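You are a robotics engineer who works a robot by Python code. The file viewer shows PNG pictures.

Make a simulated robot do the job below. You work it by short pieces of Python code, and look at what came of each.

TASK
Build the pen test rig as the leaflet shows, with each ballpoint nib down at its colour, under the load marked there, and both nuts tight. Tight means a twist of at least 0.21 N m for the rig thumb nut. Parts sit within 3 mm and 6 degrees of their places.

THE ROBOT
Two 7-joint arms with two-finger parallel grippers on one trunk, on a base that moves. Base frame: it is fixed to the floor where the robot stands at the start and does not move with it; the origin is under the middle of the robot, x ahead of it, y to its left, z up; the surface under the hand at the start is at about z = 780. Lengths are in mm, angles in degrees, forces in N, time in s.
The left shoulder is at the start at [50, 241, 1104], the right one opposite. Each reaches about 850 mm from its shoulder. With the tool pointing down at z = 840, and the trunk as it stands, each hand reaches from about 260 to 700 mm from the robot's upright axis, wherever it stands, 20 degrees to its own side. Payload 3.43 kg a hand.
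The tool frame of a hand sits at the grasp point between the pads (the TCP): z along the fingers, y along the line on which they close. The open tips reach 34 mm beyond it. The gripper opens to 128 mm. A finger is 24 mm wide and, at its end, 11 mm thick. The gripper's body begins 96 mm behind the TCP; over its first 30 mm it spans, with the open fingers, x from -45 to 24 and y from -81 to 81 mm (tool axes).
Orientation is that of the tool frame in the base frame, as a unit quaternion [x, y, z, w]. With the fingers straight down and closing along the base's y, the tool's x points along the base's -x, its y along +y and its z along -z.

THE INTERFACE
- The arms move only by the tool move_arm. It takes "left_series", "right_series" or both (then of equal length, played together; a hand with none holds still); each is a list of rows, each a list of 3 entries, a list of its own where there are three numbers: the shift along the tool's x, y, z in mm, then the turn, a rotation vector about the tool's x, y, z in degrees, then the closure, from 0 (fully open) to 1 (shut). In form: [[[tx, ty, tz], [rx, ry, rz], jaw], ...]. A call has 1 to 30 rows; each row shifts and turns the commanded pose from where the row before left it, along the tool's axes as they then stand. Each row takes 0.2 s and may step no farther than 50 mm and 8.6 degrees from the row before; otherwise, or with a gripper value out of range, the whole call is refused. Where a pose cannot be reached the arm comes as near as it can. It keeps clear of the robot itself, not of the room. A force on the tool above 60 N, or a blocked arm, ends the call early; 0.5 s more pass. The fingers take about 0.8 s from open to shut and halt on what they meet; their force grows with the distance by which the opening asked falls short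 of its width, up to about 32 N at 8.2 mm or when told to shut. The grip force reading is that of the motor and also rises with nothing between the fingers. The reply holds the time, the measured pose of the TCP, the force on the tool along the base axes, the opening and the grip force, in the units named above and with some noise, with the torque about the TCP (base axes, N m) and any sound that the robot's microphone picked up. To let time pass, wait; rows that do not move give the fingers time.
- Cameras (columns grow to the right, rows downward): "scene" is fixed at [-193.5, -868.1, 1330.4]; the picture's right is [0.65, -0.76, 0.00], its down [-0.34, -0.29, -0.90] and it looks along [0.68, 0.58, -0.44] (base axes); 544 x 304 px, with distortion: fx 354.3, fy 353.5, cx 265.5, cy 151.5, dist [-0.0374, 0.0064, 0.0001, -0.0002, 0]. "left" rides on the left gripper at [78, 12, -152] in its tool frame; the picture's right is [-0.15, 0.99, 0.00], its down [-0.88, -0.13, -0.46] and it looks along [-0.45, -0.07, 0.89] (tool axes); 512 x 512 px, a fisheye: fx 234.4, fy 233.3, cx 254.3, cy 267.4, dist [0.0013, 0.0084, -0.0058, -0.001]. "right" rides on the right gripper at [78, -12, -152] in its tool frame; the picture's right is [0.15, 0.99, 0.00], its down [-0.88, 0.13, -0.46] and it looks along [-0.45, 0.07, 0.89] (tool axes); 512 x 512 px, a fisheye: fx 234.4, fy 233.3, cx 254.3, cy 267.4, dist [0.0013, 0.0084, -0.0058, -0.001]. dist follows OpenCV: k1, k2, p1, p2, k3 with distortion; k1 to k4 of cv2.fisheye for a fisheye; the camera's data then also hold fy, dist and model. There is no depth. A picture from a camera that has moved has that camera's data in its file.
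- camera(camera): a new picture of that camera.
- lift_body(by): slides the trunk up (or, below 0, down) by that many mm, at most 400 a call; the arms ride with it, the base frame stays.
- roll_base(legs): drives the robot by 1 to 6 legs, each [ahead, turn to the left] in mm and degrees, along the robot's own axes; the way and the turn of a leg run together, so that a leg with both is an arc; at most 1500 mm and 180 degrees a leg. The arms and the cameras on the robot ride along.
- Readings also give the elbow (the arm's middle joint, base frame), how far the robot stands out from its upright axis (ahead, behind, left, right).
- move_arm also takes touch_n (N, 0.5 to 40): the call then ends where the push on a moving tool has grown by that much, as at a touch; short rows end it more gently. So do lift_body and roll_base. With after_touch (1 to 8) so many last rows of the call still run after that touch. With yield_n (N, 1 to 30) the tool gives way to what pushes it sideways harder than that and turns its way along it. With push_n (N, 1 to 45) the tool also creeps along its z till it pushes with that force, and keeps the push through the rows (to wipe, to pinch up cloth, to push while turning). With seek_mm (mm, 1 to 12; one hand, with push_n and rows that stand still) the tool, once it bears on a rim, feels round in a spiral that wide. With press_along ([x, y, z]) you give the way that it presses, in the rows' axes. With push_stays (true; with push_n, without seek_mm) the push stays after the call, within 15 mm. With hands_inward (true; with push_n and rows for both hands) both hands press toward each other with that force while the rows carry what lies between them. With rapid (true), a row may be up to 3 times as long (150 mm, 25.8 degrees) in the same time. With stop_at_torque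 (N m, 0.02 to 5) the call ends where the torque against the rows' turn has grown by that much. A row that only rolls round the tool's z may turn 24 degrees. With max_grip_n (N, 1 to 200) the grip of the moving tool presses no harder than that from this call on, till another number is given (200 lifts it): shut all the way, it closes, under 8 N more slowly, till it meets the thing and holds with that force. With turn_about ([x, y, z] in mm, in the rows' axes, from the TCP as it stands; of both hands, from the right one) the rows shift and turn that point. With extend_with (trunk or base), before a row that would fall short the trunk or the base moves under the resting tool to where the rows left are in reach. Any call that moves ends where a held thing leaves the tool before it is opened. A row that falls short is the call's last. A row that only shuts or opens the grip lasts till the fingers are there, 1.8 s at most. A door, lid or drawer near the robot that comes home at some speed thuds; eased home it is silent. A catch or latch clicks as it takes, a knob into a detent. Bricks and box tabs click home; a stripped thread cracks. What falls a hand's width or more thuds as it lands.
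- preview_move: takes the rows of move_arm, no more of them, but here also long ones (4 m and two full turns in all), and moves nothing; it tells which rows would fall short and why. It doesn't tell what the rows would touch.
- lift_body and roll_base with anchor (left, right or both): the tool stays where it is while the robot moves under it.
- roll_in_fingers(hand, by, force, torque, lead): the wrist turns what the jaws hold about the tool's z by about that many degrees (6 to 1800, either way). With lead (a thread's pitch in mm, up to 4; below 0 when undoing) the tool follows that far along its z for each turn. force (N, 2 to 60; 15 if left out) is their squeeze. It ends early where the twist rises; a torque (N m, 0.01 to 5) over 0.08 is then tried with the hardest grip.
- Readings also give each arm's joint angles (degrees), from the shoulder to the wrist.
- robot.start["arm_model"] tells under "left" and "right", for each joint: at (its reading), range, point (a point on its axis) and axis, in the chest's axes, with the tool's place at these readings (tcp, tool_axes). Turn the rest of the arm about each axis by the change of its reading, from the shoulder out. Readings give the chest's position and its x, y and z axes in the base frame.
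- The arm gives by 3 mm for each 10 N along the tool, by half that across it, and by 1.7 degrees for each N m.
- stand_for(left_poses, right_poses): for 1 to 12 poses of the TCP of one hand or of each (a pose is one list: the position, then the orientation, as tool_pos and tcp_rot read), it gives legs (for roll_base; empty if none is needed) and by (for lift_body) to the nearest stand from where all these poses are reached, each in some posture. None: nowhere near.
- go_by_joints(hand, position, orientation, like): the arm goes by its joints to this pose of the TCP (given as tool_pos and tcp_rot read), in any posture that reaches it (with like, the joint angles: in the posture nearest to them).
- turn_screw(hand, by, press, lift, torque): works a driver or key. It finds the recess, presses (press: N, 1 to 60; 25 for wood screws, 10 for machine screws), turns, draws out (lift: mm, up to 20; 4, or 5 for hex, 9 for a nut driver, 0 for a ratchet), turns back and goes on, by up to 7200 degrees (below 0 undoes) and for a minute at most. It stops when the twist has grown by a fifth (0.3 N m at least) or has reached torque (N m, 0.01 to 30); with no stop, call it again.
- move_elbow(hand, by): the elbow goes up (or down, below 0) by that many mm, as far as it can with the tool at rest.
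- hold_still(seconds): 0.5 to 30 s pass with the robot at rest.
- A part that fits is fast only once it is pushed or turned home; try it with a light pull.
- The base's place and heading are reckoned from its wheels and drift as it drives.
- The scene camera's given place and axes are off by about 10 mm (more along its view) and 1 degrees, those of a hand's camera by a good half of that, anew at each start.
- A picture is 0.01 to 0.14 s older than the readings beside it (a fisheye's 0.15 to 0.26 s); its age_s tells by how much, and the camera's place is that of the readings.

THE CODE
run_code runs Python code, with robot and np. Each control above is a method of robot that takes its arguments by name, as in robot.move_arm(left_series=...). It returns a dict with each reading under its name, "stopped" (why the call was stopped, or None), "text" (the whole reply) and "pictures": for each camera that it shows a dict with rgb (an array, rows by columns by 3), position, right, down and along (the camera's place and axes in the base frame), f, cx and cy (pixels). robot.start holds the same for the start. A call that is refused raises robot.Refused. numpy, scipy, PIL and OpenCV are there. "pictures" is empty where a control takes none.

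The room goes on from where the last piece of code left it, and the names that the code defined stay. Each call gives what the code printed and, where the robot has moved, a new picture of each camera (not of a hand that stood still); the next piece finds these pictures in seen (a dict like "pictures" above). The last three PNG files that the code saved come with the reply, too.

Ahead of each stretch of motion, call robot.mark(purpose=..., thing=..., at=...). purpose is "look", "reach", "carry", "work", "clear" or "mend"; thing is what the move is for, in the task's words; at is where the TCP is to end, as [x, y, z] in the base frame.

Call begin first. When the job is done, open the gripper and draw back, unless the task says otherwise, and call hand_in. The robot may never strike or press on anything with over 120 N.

Request:
begin()

```text
The code runs in /workdir/runs/start0.
time: 0.0
left_tool_pos: [502.6, 125.9, 1091.5]
left_tcp_rot: [0.0, 1.0, 0.0, 0.0]
left_wrist_force: [-1.2, 0.1, -0.4]
left_wrist_torque: [-0.01, 0.0, -0.01]
left_grip_width: 128.0
left_gripper_force: 0.0
left_joint angles: [108.9, 21.7, -77.2, 72.0, 101.7, -113.8, 54.8]
left_elbow: [326.5, 334.4, 1202.5]
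right_tool_pos: [412.3, -157.4, 1113.9]
right_tcp_rot: [0.001, 1.0, 0.001, 0.0]
right_wrist_force: [0.4, 0.9, -1.0]
right_wrist_torque: [0.01, -0.04, -0.04]
right_grip_width: 128.1
right_gripper_force: 0.2
right_joint angles: [113.6, 34.1, -75.3, 93.9, -66.4, 115.2, -112.1]
right_elbow: [294.0, -399.2, 1215.2]
trunk travel left (down, up): [-275.0, 126.0]
robot x, y, heading: [2.6, -0.6, 0.0]
stands out: [549.0, 280.0, 407.0, 467.0]
chest position: [-0.6, 0.1, 1103.9]
chest axes: [[1.0, 0.0, 0.0], [0.0, 1.0, 0.0], [0.0, 0.0, 1.0]]
at 0 s; pictures: scene, right, left
```

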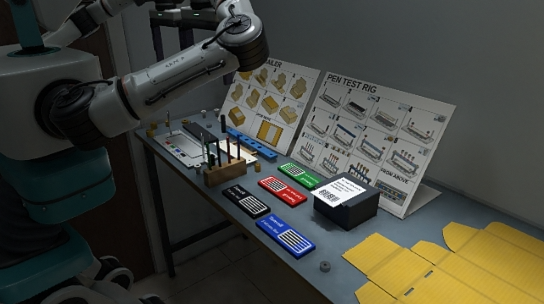

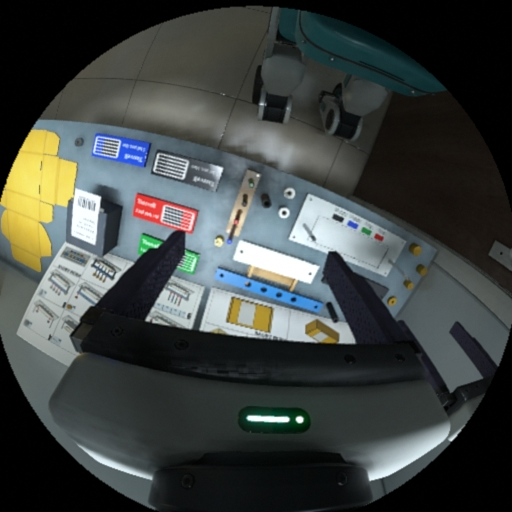

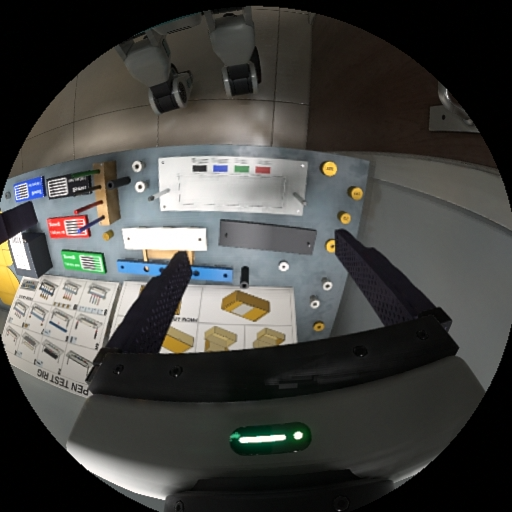

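```python
import cv2, numpy as np, json
from PIL import Image
print(robot.start.keys())
P=robot.start['pictures']
for k,v in P.items():
    print(k,{a:(b if a!='rgb' else b.shape) for a,b in v.items()})
def up(img,box,s,name):
    x0,y0,x1,y1=box
    c=img[y0:y1,x0:x1]
    c=cv2.resize(c,None,fx=s,fy=s,interpolation=cv2.INTER_CUBIC)
    Image.fromarray(c).save(name)
up(P['scene']['rgb'],(290,60,470,230),6,'a.png')
up(P['scene']['rgb'],(130,90,330,260),5,'b.png')
up(P['left']['rgb'][::-1,::-1].copy(),(112,112,512,380),3,'c.png')
print(robot.start['arm_model'])
```

```text
dict_keys(['stopped', 'text', 'time', 'left_tool_pos', 'left_tcp_rot', 'left_wrist_force', 'left_wrist_torque', 'left_grip_width', 'left_gripper_force', 'left_joint angles', 'left_elbow', 'right_tool_pos', 'right_tcp_rot', 'right_wrist_force', 'right_wrist_torque', 'right_grip_width', 'right_gripper_force', 'right_joint angles', 'right_elbow', 'trunk travel left (down, up)', 'robot x, y, heading', 'stands out', 'chest position', 'chest axes', 'pictures', 'arm_model'])
scene {'position': array([-193.5, -868.1, 1330.4]), 'right': array([ 0.6472, -0.7623,  0.    ]), 'down': array([-0.3375, -0.2865, -0.8967]), 'along': array([ 0.6835,  0.5803, -0.4427]), 'f': 354.3, 'cx': 265.5, 'cy': 151.5, 'fy': 353.5, 'dist': array([-0.0374,  0.0064,  0.0001, -0.0002,  0.    ]), 'model': 'radial', 'age_s': 0.043, 'rgb': (304, 544, 3)}
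right {'position': array([ 333.9, -169.5, 1267.6]), 'right': array([-1.452e-01,  9.894e-01,  4.000e-04]), 'down': array([0.8808, 0.1291, 0.4556]), 'along': array([ 0.4507,  0.0665, -0.8902]), 'f': 234.4, 'cx': 254.3, 'cy': 267.4, 'fy': 233.3, 'dist': array([ 0.0013,  0.0084, -0.0058, -0.001 ]), 'model': 'fisheye', 'age_s': 0.231, 'rgb': (512, 512, 3)}
left {'position': array([ 423.3,  137.5, 1244.6]), 'right': array([ 0.1454,  0.9894, -0.0029]), 'down': array([ 0.881 , -0.1281,  0.4555]), 'along': array([ 0.4503, -0.0688, -0.8903]), 'f': 234.4, 'cx': 254.3, 'cy': 267.4, 'fy': 233.3, 'dist': array([ 0.0013,  0.0084, -0.0058, -0.001 ]), 'model': 'fisheye', 'age_s': 0.215, 'rgb': (512, 512, 3)}
{'left': {'at': [108.86, 21.69, -77.18, 72.0, 101.66, -113.78, 54.79], 'range': [[-66.0, 170.0], [-23.0, 147.0], [-147.0, 147.0], [2.0, 144.0], [-164.0, 164.0], [-115.0, 115.0], [-172.0, 172.0]], 'point': [[50.0, 176.8, 0.0], [50.0, 241.2, 0.0], [131.8, 275.5, 27.9], [328.0, 337.6, 99.6], [393.7, 278.5, 142.1], [501.4, 126.0, 224.3], [501.4, 126.0, 169.3]], 'axis': [[0.0, -1.0, 0.0], [-0.3232, 0.0, 0.9463], [-0.8793, -0.3695, -0.3004], [0.3928, -0.2062, -0.8962], [-0.5278, 0.7475, -0.4033], [-0.8169, -0.5767, 0.0001], [0.0001, 0.0001, 1.0]], 'slides': [False, False, False, False, False, False, False], 'tcp': [501.4, 125.9, -11.7], 'tool_axes': [[-1.0, -0.0002, 0.0001], [-0.0002, 1.0, -0.0001], [-0.0001, -0.0001, -1.0]]}, 'right': {'at': [113.61, 34.06, -75.33, 93.94, -66.41, 115.16, -112.15], 'range': [[-66.0, 170.0], [-23.0, 147.0], [-147.0, 147.0], [2.0, 144.0], [-164.0, 164.0], [-115.0, 115.0], [-172.0, 172.0]], 'point': [[50.0, -176.7, 0.0], [50.0, -241.1, 0.0], [120.6, -293.2, 30.9], [293.2, -398.7, 111.8], [341.7, -328.3, 159.9], [411.5, -157.4, 246.6], [411.5, -157.4, 191.6]],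 'axis': [[0.0, -1.0, 0.0], [0.4005, 0.0, -0.9163], [0.7592, -0.56, 0.3318], [-0.5174, -0.2099, 0.8296], [0.3419, 0.8381, 0.4252], [-0.926, 0.3775, 0.0004], [-0.0004, 0.0001, -1.0]], 'slides': [False, False, False, False, False, False, False], 'tcp': [411.4, -157.3, 10.6], 'tool_axes': [[-1.0, 0.0005, 0.0004], [0.0005, 1.0, 0.0001], [-0.0004, 0.0001, -1.0]]}}
at 0 s; pictures: a.png, b.png, c.png
```

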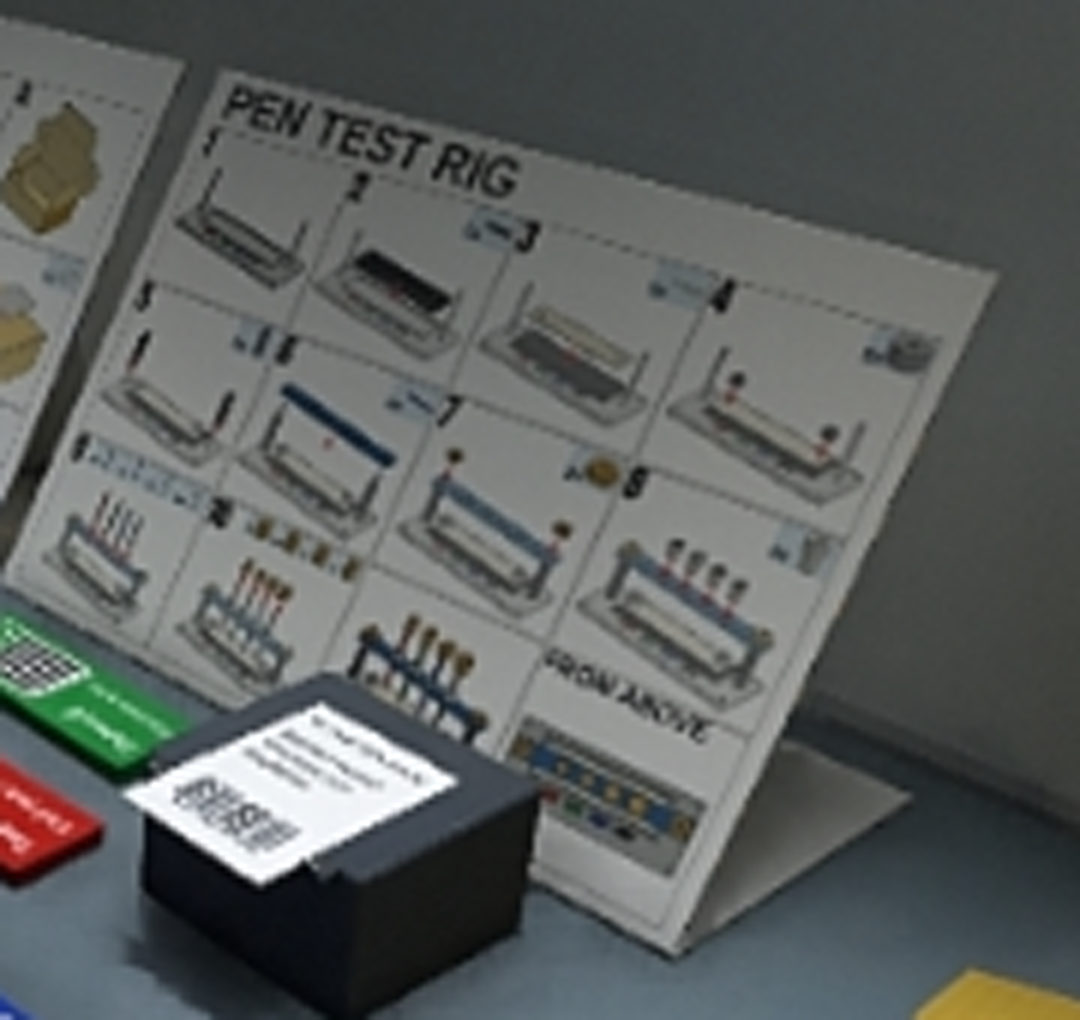

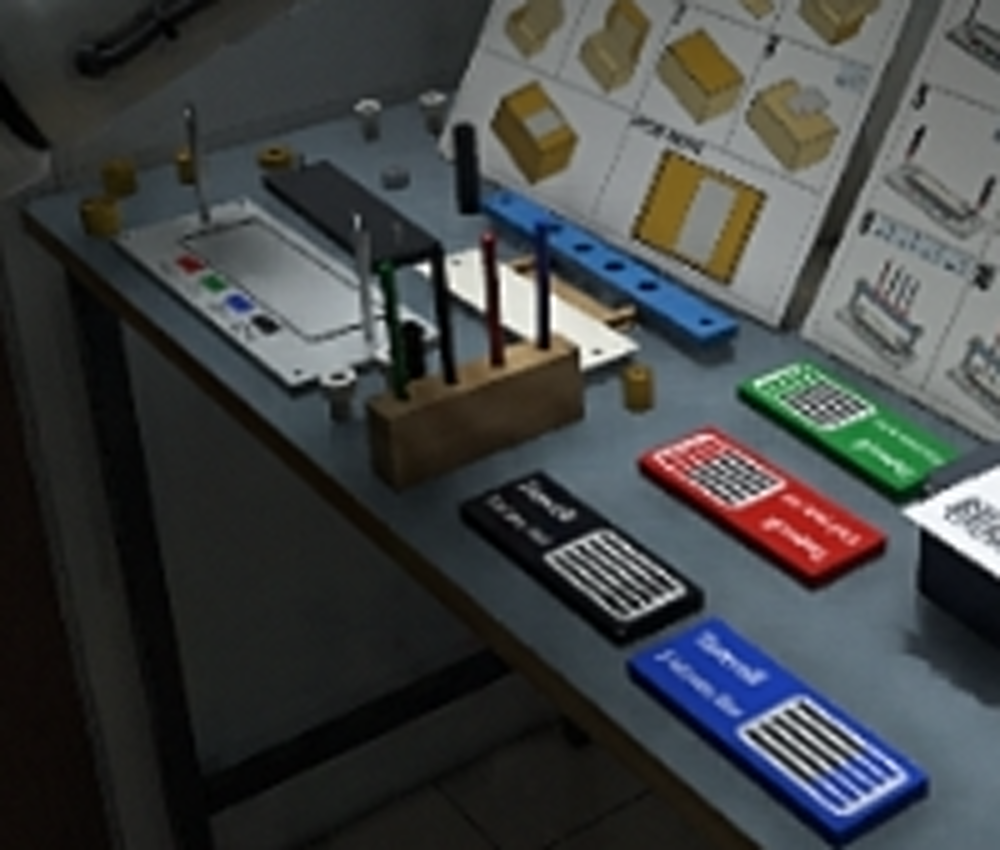

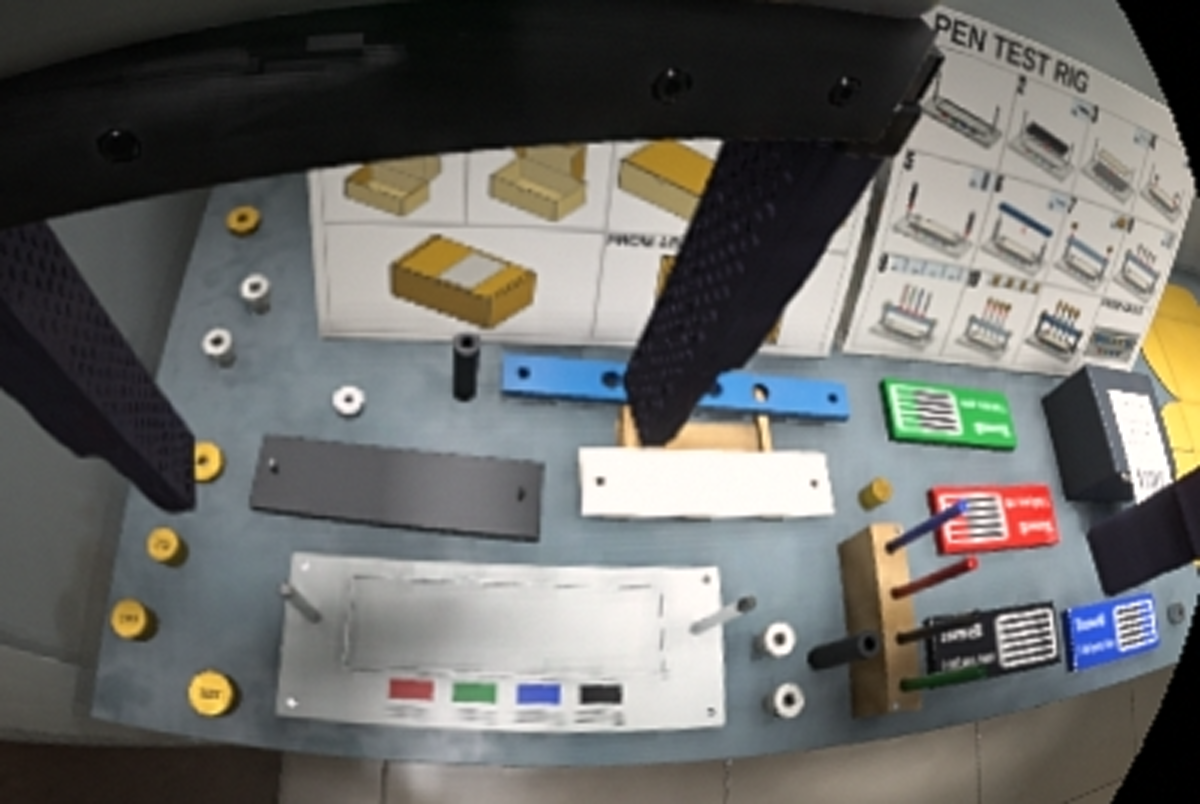

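```python
from scipy.spatial.transform import Rotation as Rot
def proj(pic,X):
    X=np.asarray(X,float); d=X-pic['position']
    x=d@pic['right']; y=d@pic['down']; z=d@pic['along']
    k=pic['dist']
    if pic['model']=='fisheye':
        r=np.hypot(x,y); th=np.arctan2(r,z)
        td=th*(1+k[0]*th**2+k[1]*th**4+k[2]*th**6+k[3]*th**8)
        s=td/np.maximum(r,1e-9)
        u=pic['f']*x*s+pic['cx']; v=pic['fy']*y*s+pic['cy']
    else:
        a=x/z;b=y/z;r2=a*a+b*b
        g=1+k[0]*r2+k[1]*r2**2+k[4]*r2**3
        u=pic['f']*(a*g+2*k[2]*a*b+k[3]*(r2+2*a*a))+pic['cx']
        v=pic['fy']*(b*g+k[2]*(r2+2*b*b)+2*k[3]*a*b)+pic['cy']
    return np.stack([u,v],-1)
def ray(pic,u,v):
    K=np.array([[pic['f'],0,pic['cx']],[0,pic['fy'],pic['cy']],[0,0,1]])
    k=pic['dist']
    if pic['model']=='fisheye':
        a=(u-pic['cx'])/pic['f'];b=(v-pic['cy'])/pic['fy'];td=np.hypot(a,b);th=td
        for _ in range(20): th=td/(1+k[0]*th**2+k[1]*th**4+k[2]*th**6+k[3]*th**8)
        d=np.array([np.sin(th)*a/max(td,1e-9),np.sin(th)*b/max(td,1e-9),np.cos(th)])
    else:
        p=cv2.undistortPoints(np.array([[[u,v]]],float),K,k)[0,0]; d=np.array([p[0],p[1],1])
    d=d[0]*pic['right']+d[1]*pic['down']+d[2]*pic['along']
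    return d/np.linalg.norm(d)
def onz(pic,u,v,z):
    d=ray(pic,u,v);p=pic['position'];return p+d*(z-p[2])/d[2]
def tri(obs):
    A=np.zeros((3,3));b=np.zeros(3)
    for pic,u,v in obs:
        d=ray(pic,u,v);M=np.eye(3)-np.outer(d,d);A+=M;b+=M@pic['position']
    X=np.linalg.solve(A,b)
    return X,[np.round(proj(p,X)-[u,v],1) for p,u,v in obs]
def avgpic(cam,n=8):
    L=[robot.camera(camera=cam)['pictures'][cam] for _ in range(n)]
    p=dict(L[-1]); p['rgb']=np.mean([l['rgb'].astype(np.float32) for l in L],0)
    for k in ['position','right','down','along']: p[k]=np.mean([l[k] for l in L],0)
    return p
def u8(a): return np.clip(a,0,255).astype(np.uint8)
def ortho(pic,xr,yr,z,s=2,name=None,grid=50,gain=1.0):
    # picture up = +x, picture left = +y
    xs=np.arange(xr[1],xr[0],-1/s); ys=np.arange(yr[1],yr[0],-1/s)
    X,Y=np.meshgrid(xs,ys,indexing='ij')
    uv=proj(pic,np.stack([X,Y,np.full_like(X,z)],-1)).astype(np.float32)
    o=u8(gain*cv2.remap(pic['rgb'].astype(np.float32),uv[...,0],uv[...,1],cv2.INTER_CUBIC))
    if grid:
        for x in np.arange(np.ceil(xr[0]/grid)*grid,xr[1],grid):
            r=int(round((xr[1]-x)*s)); cv2.line(o,(0,r),(12,r),(255,255,0),1); cv2.putText(o,str(int(x)),(14,r+4),0,0.4,(255,255,0),1)
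            for y in np.arange(np.ceil(yr[0]/grid)*grid,yr[1],grid):
                c=int(round((yr[1]-y)*s)); cv2.drawMarker(o,(c,r),(255,0,255),cv2.MARKER_CROSS,5,1)
        for y in np.arange(np.ceil(yr[0]/grid)*grid,yr[1],grid):
            c=int(round((yr[1]-y)*s)); cv2.putText(o,str(int(y)),(c-12,12),0,0.4,(255,255,0),1)
    if name: Image.fromarray(o).save(name)
    return o
S0=avgpic('scene',12);L0=avgpic('left',12);R0=avgpic('right',12)
ortho(L0,(300,750),(-350,450),780,1.7,'a.png');ortho(R0,(300,750),(-650,350),780,1.4,'b.png');ortho(S0,(300,750),(-650,450),780,1.3,'c.png',gain=1.5)
print(L0['position'],R0['position'])
```

```text
[ 423.3  137.5 1244.6] [ 333.9 -169.5 1267.6]
at 0 s; pictures: a.png, b.png, c.png
```

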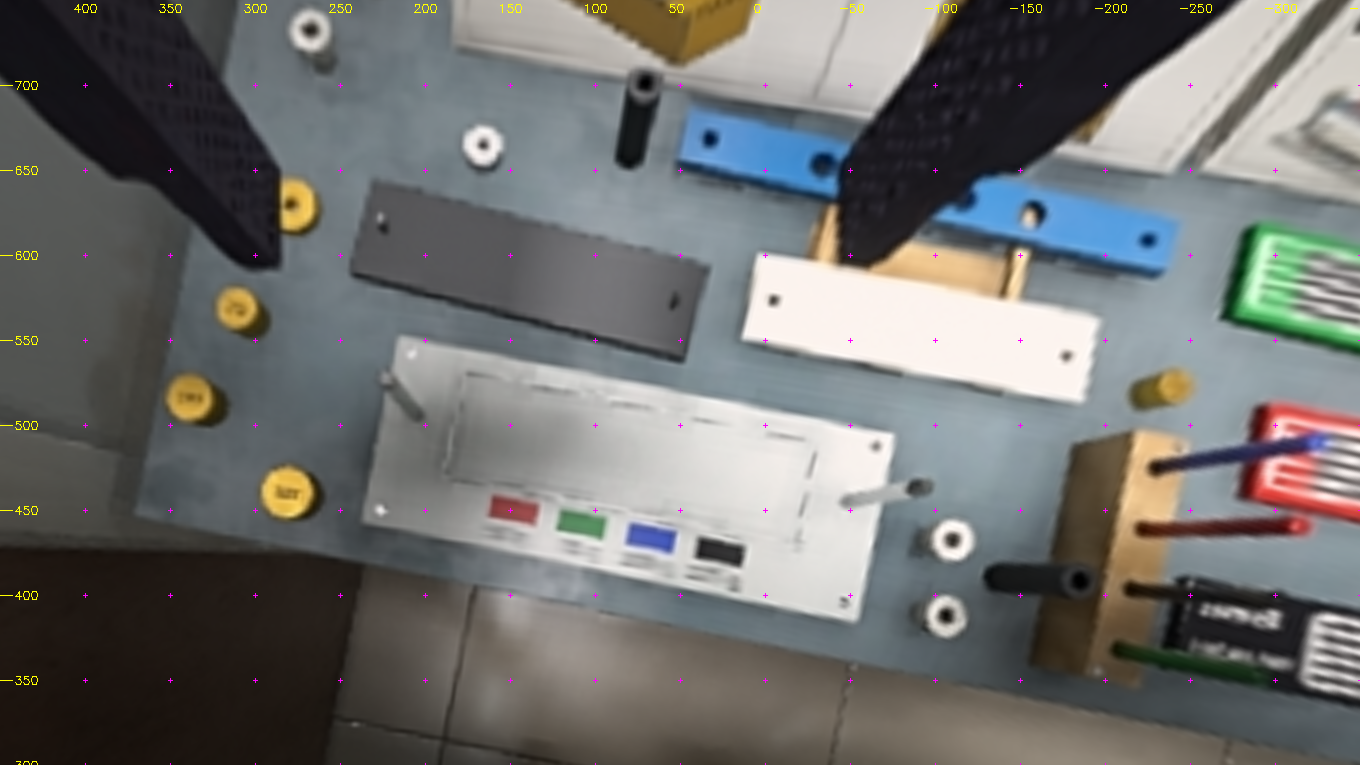

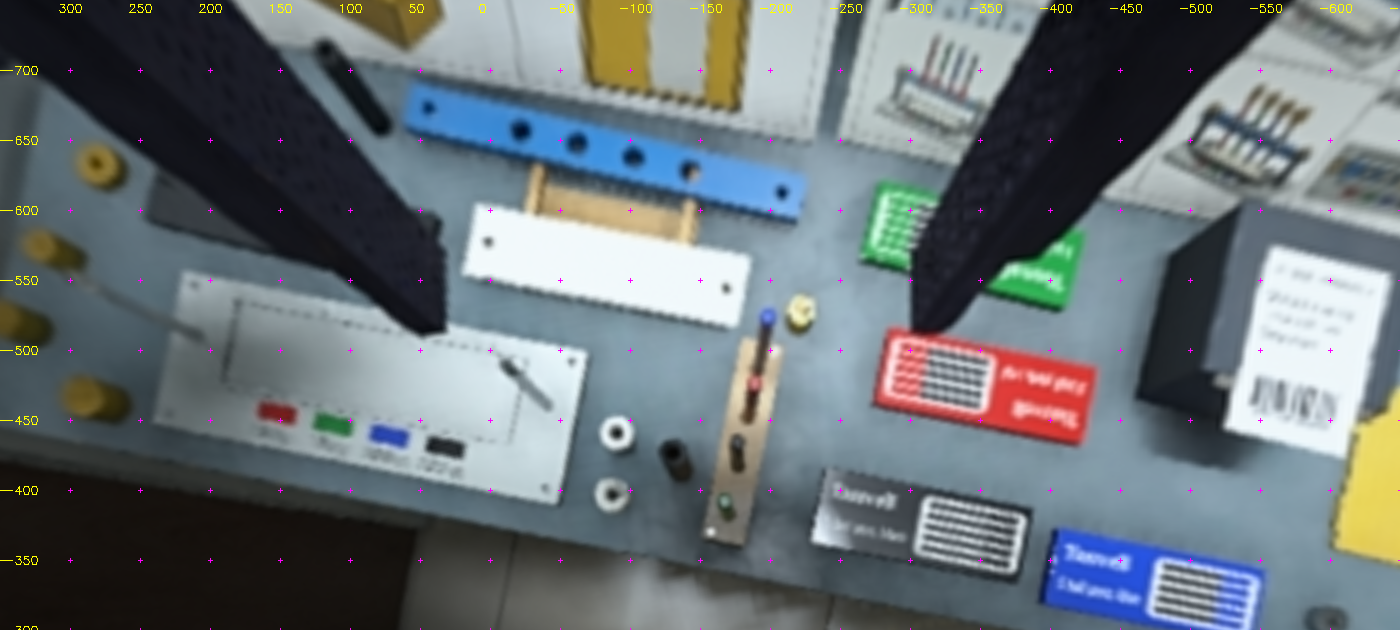

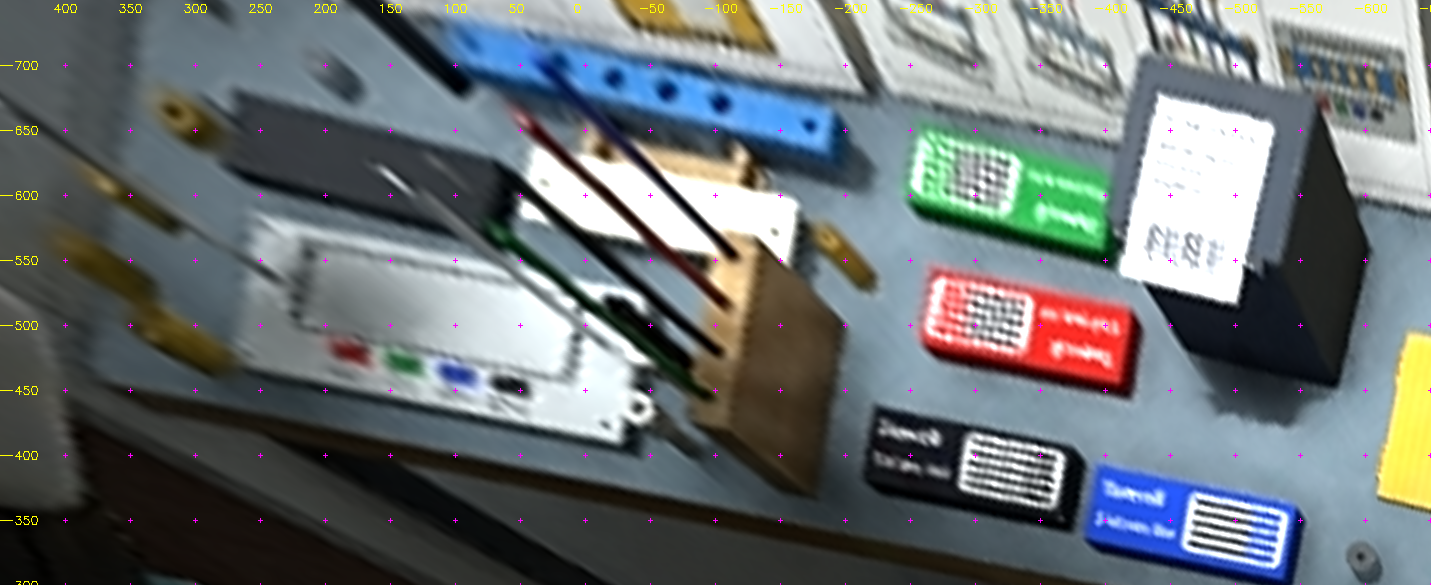

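```python
def view(pic,target,fov,size=900,name=None,gain=1.0,upv=(0,0,1)):
    c=pic['position'];a=np.asarray(target,float)-c;a/=np.linalg.norm(a)
    r=np.cross(a,np.array(upv,float));r/=np.linalg.norm(r);d=np.cross(a,r)
    t=np.tan(np.radians(fov/2));g=np.linspace(-t,t,size)
    U,V=np.meshgrid(g,g)
    X=c+100*(a+U[...,None]*r+V[...,None]*d)
    uv=proj(pic,X).astype(np.float32)
    o=u8(gain*cv2.remap(pic['rgb'].astype(np.float32),uv[...,0],uv[...,1],cv2.INTER_CUBIC))
    if name: Image.fromarray(o).save(name)
    return o
src=np.float32([[326.5,71],[456,105],[403,219],[287,159]]);W,H=1400,1000
M=cv2.getPerspectiveTransform(src,np.float32([[20,20],[W-20,20],[W-20,H-20],[20,H-20]]))
Image.fromarray(u8(1.7*cv2.warpPerspective(S0['rgb'],M,(W,H),flags=cv2.INTER_LANCZOS4))).save('a.png')
view(R0,(690,-420,880),50,1100,'b.png')
view(L0,(690,-420,880),42,1100,'c.png')
print(onz(S0,403,219,780),onz(S0,287,159,780))
```

```text
[ 586.38125116 -664.74415238  780.        ] [ 659.55070101 -238.75628953  780.        ]
at 0 s; pictures: a.png, b.png, c.png
```

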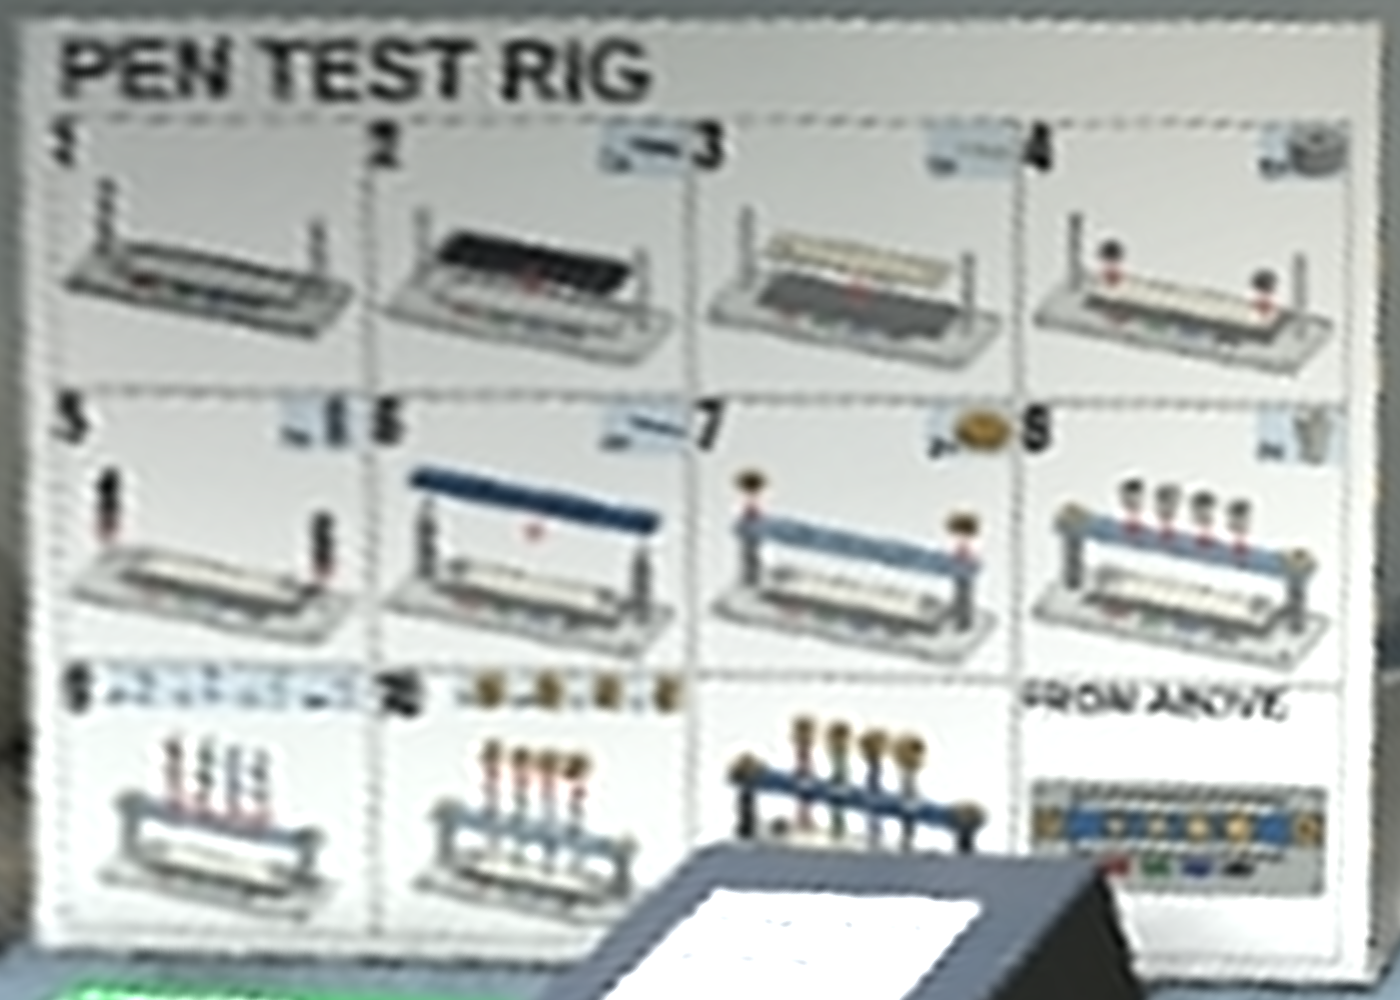

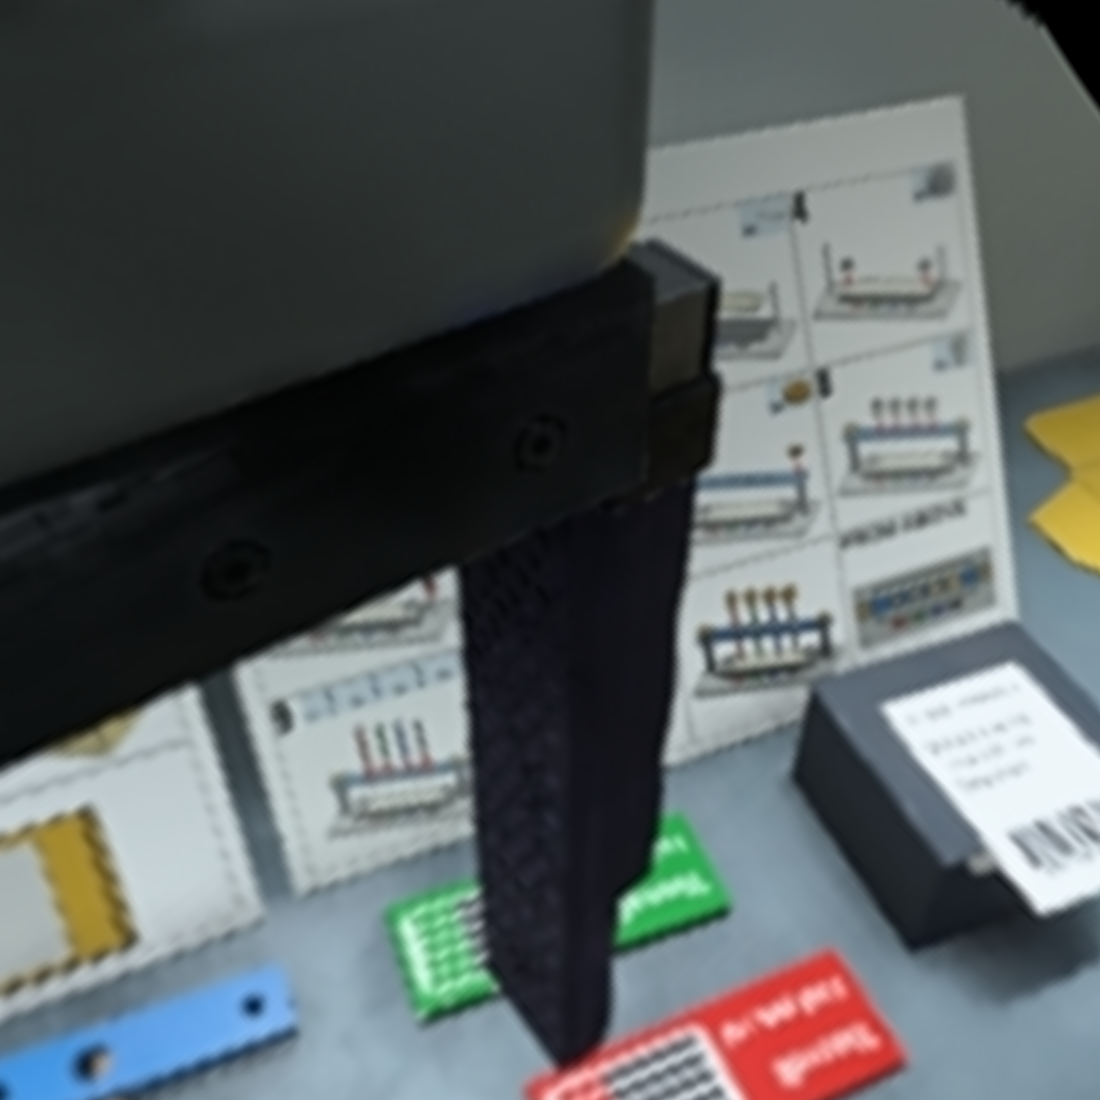

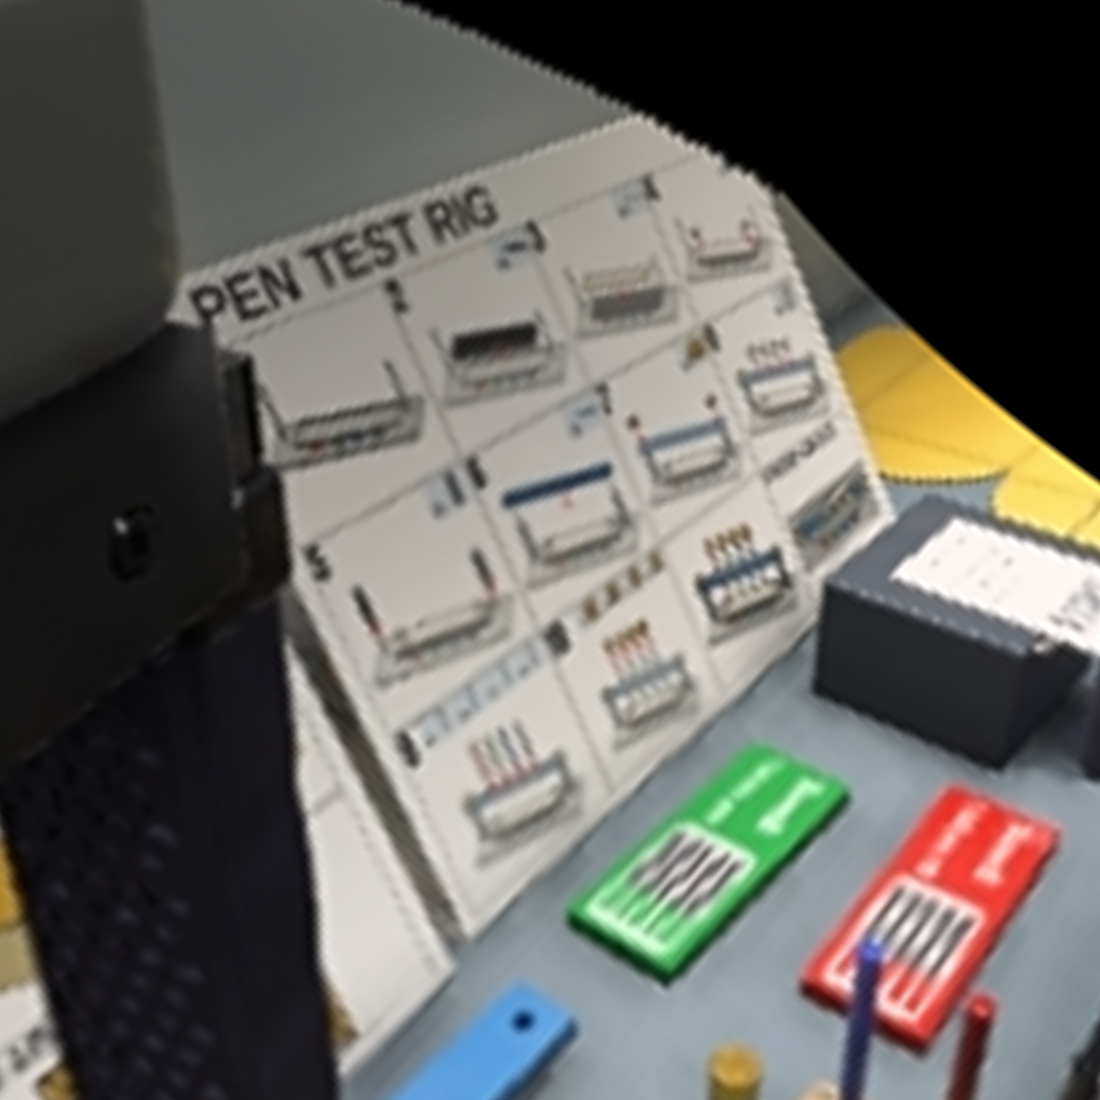

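```python
def upg(pic,box,s,name,gain=1.0,gamma=1.0,step=10):
    x0,y0,x1,y1=box
    img=pic['rgb'].astype(np.float32)
    U,V=np.meshgrid(x0+np.arange(int((x1-x0)*s))/s,y0+np.arange(int((y1-y0)*s))/s)
    c=cv2.remap(img,U.astype(np.float32),V.astype(np.float32),cv2.INTER_CUBIC)
    c=u8(255*np.clip(c*gain/255,0,1)**gamma)
    for x in range(int(np.ceil(x0/step)*step),x1,step):
        X=int(round((x-x0)*s));cv2.line(c,(X,0),(X,8),(255,255,0),1);cv2.putText(c,str(x),(X-10,20),0,0.35,(255,255,0),1)
    for y in range(int(np.ceil(y0/step)*step),y1,step):
        Y=int(round((y-y0)*s));cv2.line(c,(0,Y),(8,Y),(255,255,0),1);cv2.putText(c,str(y),(10,Y+4),0,0.35,(255,255,0),1)
    if name: Image.fromarray(c).save(name)
    return c
upg(S0,(0,0,544,304),2.6,'a.png',gamma=0.5,step=20)
upg(L0,(0,0,512,512),2.4,'b.png',gamma=0.5,step=20)
upg(R0,(0,0,512,512),2.4,'c.png',gamma=0.5,step=20)
for uv in [(311,20),(311,80),(308,145)]: print(onz(L0,*uv,0))
for uv in [(420,100),(385,150),(355,192)]: print(onz(R0,*uv,0))
r=robot.camera(camera='left');print(r['text']);print(r.keys())
```

```text
[-379.15285675  557.83524788    0.        ]
[ 26.79949779 484.47882103   0.        ]
[389.09801106 418.21971485   0.        ]
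[-296.41396441  748.34320686    0.        ]
[119.35650722 553.3740054    0.        ]
[413.6808847  421.63772177   0.        ]
taken
dict_keys(['stopped', 'text', 'taken', 'pictures'])
at 0 s; pictures: a.png, b.png, c.png
```

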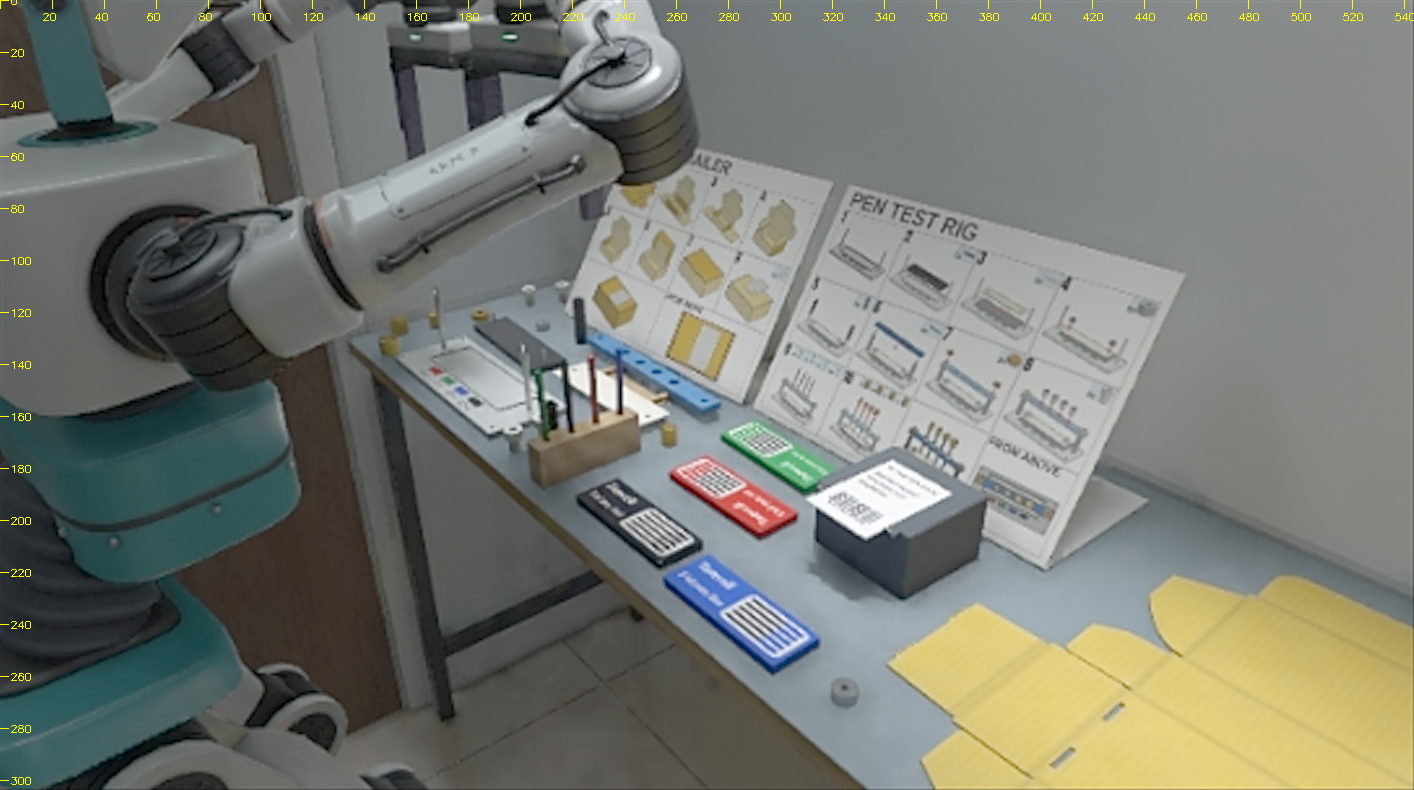

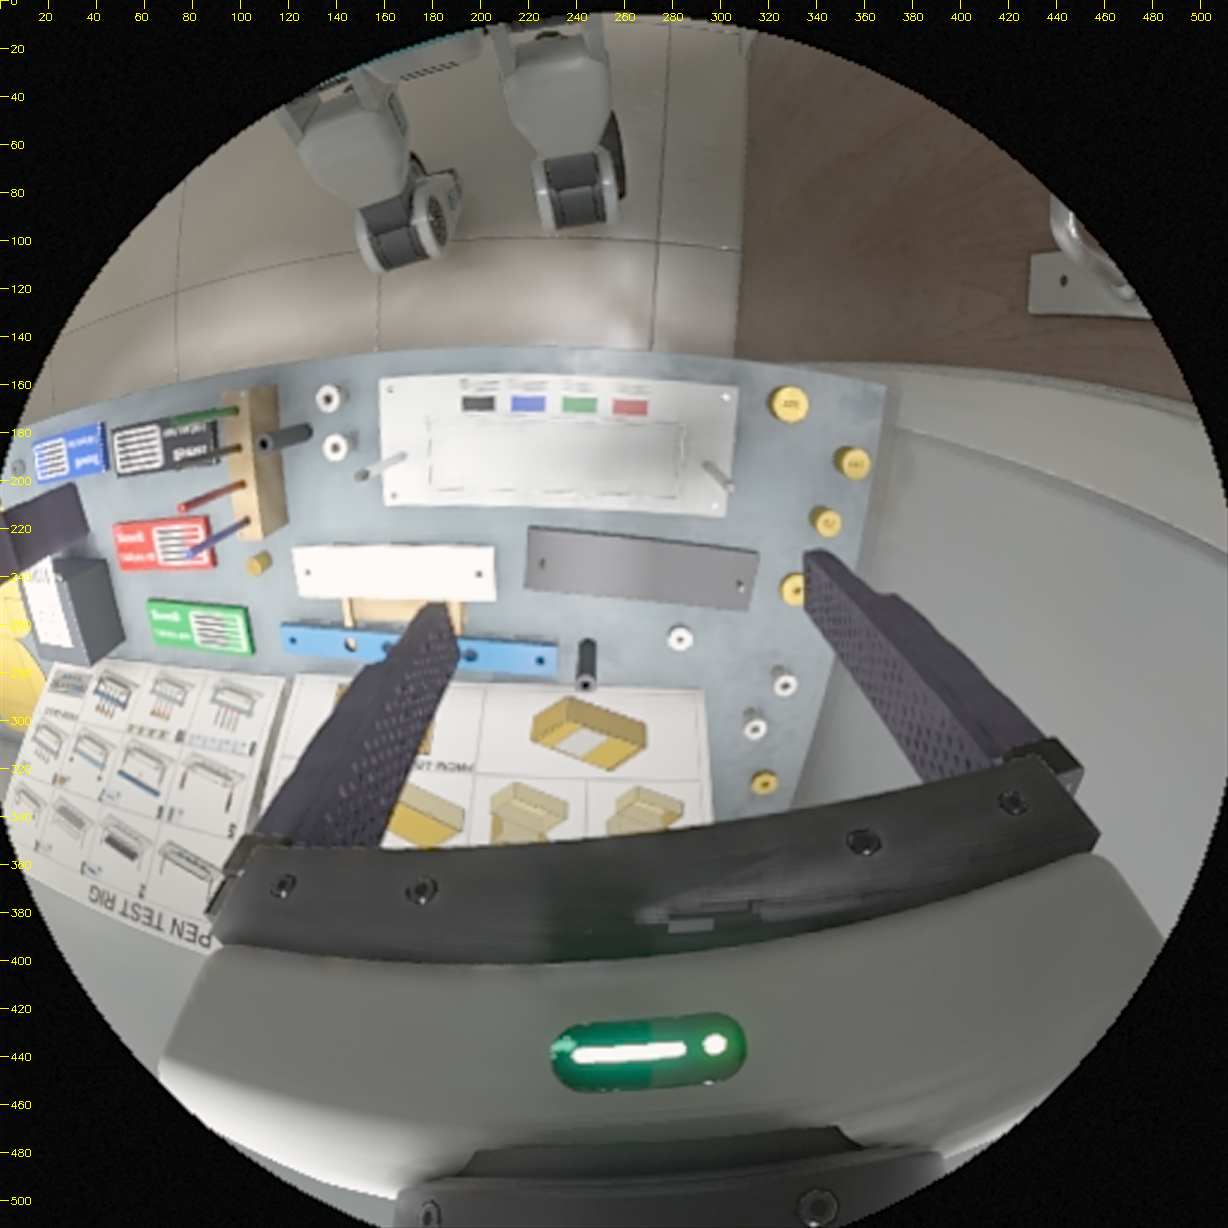

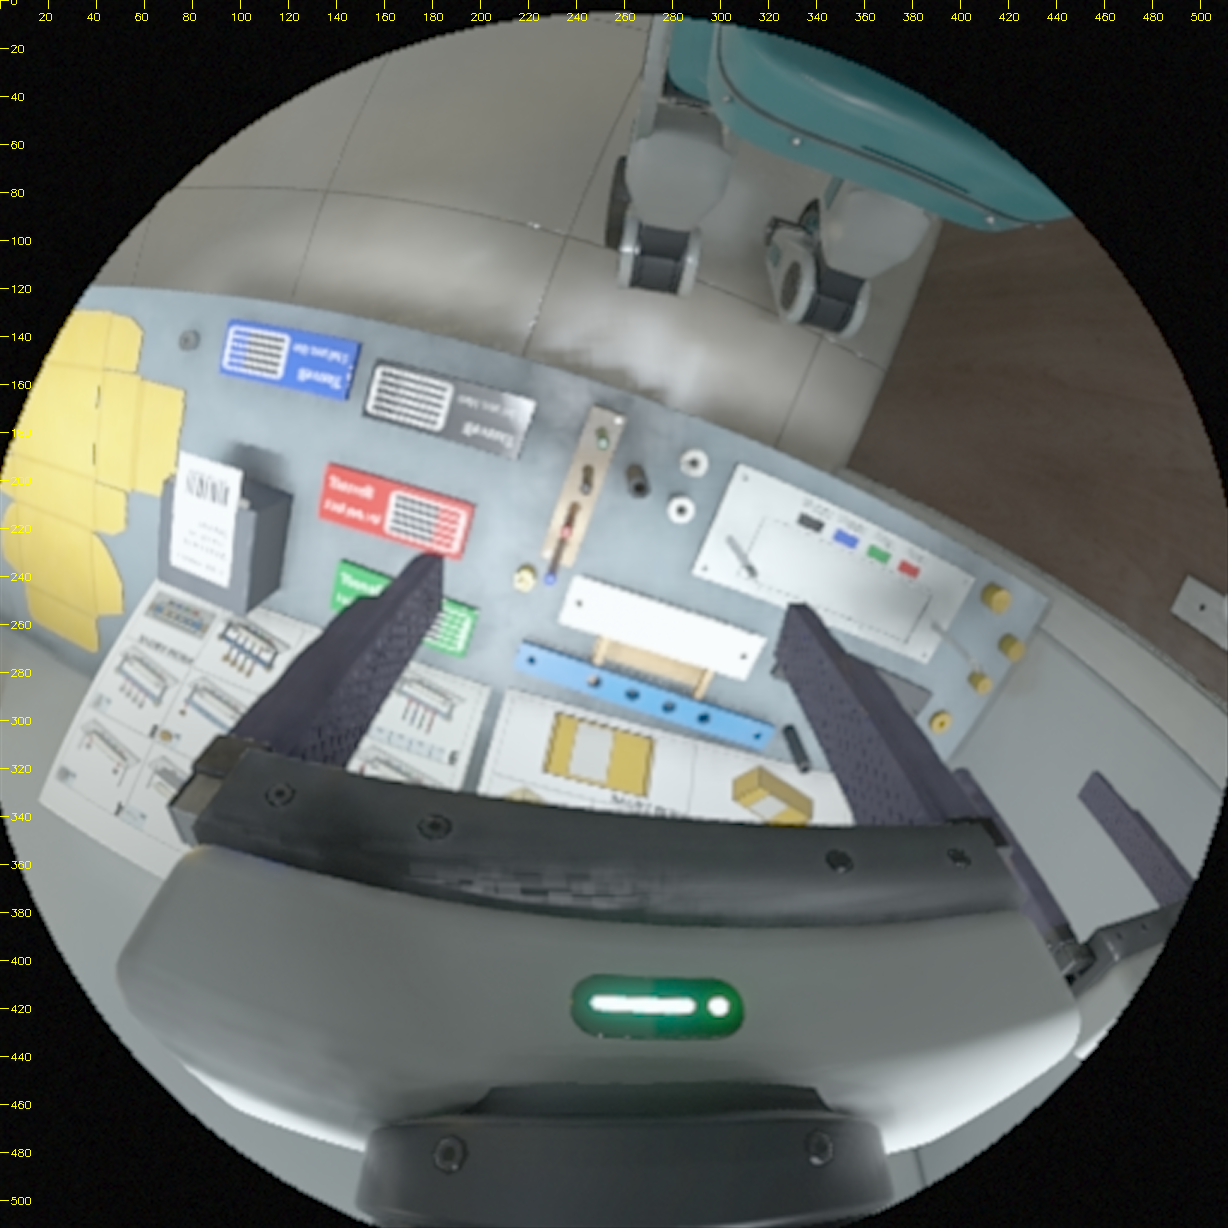

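```python
upg(L0,(60,140,230,300),7,'a.png',gamma=0.9)
upg(L0,(210,140,380,340),6,'b.png',gamma=0.9)
upg(S0,(135,100,285,195),9,'c.png',gamma=0.6)
for uv in [(150,274),(135,279),(215,245),(190,256)]: 
    p=onz(S0,*uv,0);print(p, p[:2]@[0.178,0.984])
r=robot.preview_move(left_series=[[[-80,0,150],[0,0,10],0.3]]);print(r)
```

```text
[427.63468818 417.88913581   0.        ] 487.32188413289225
[359.98563894 445.3913102    0.        ] 502.34249297000497
[786.57495431 330.62389531   0.        ] 465.34425484939317
[640.91884837 367.30355731   0.        ] 475.5102554002984
{'stopped': None, 'text': 'every row is in reach', 'every row is in reach': '', 'pictures': {}}
at 0 s; pictures: scene, a.png, b.png, c.png
```

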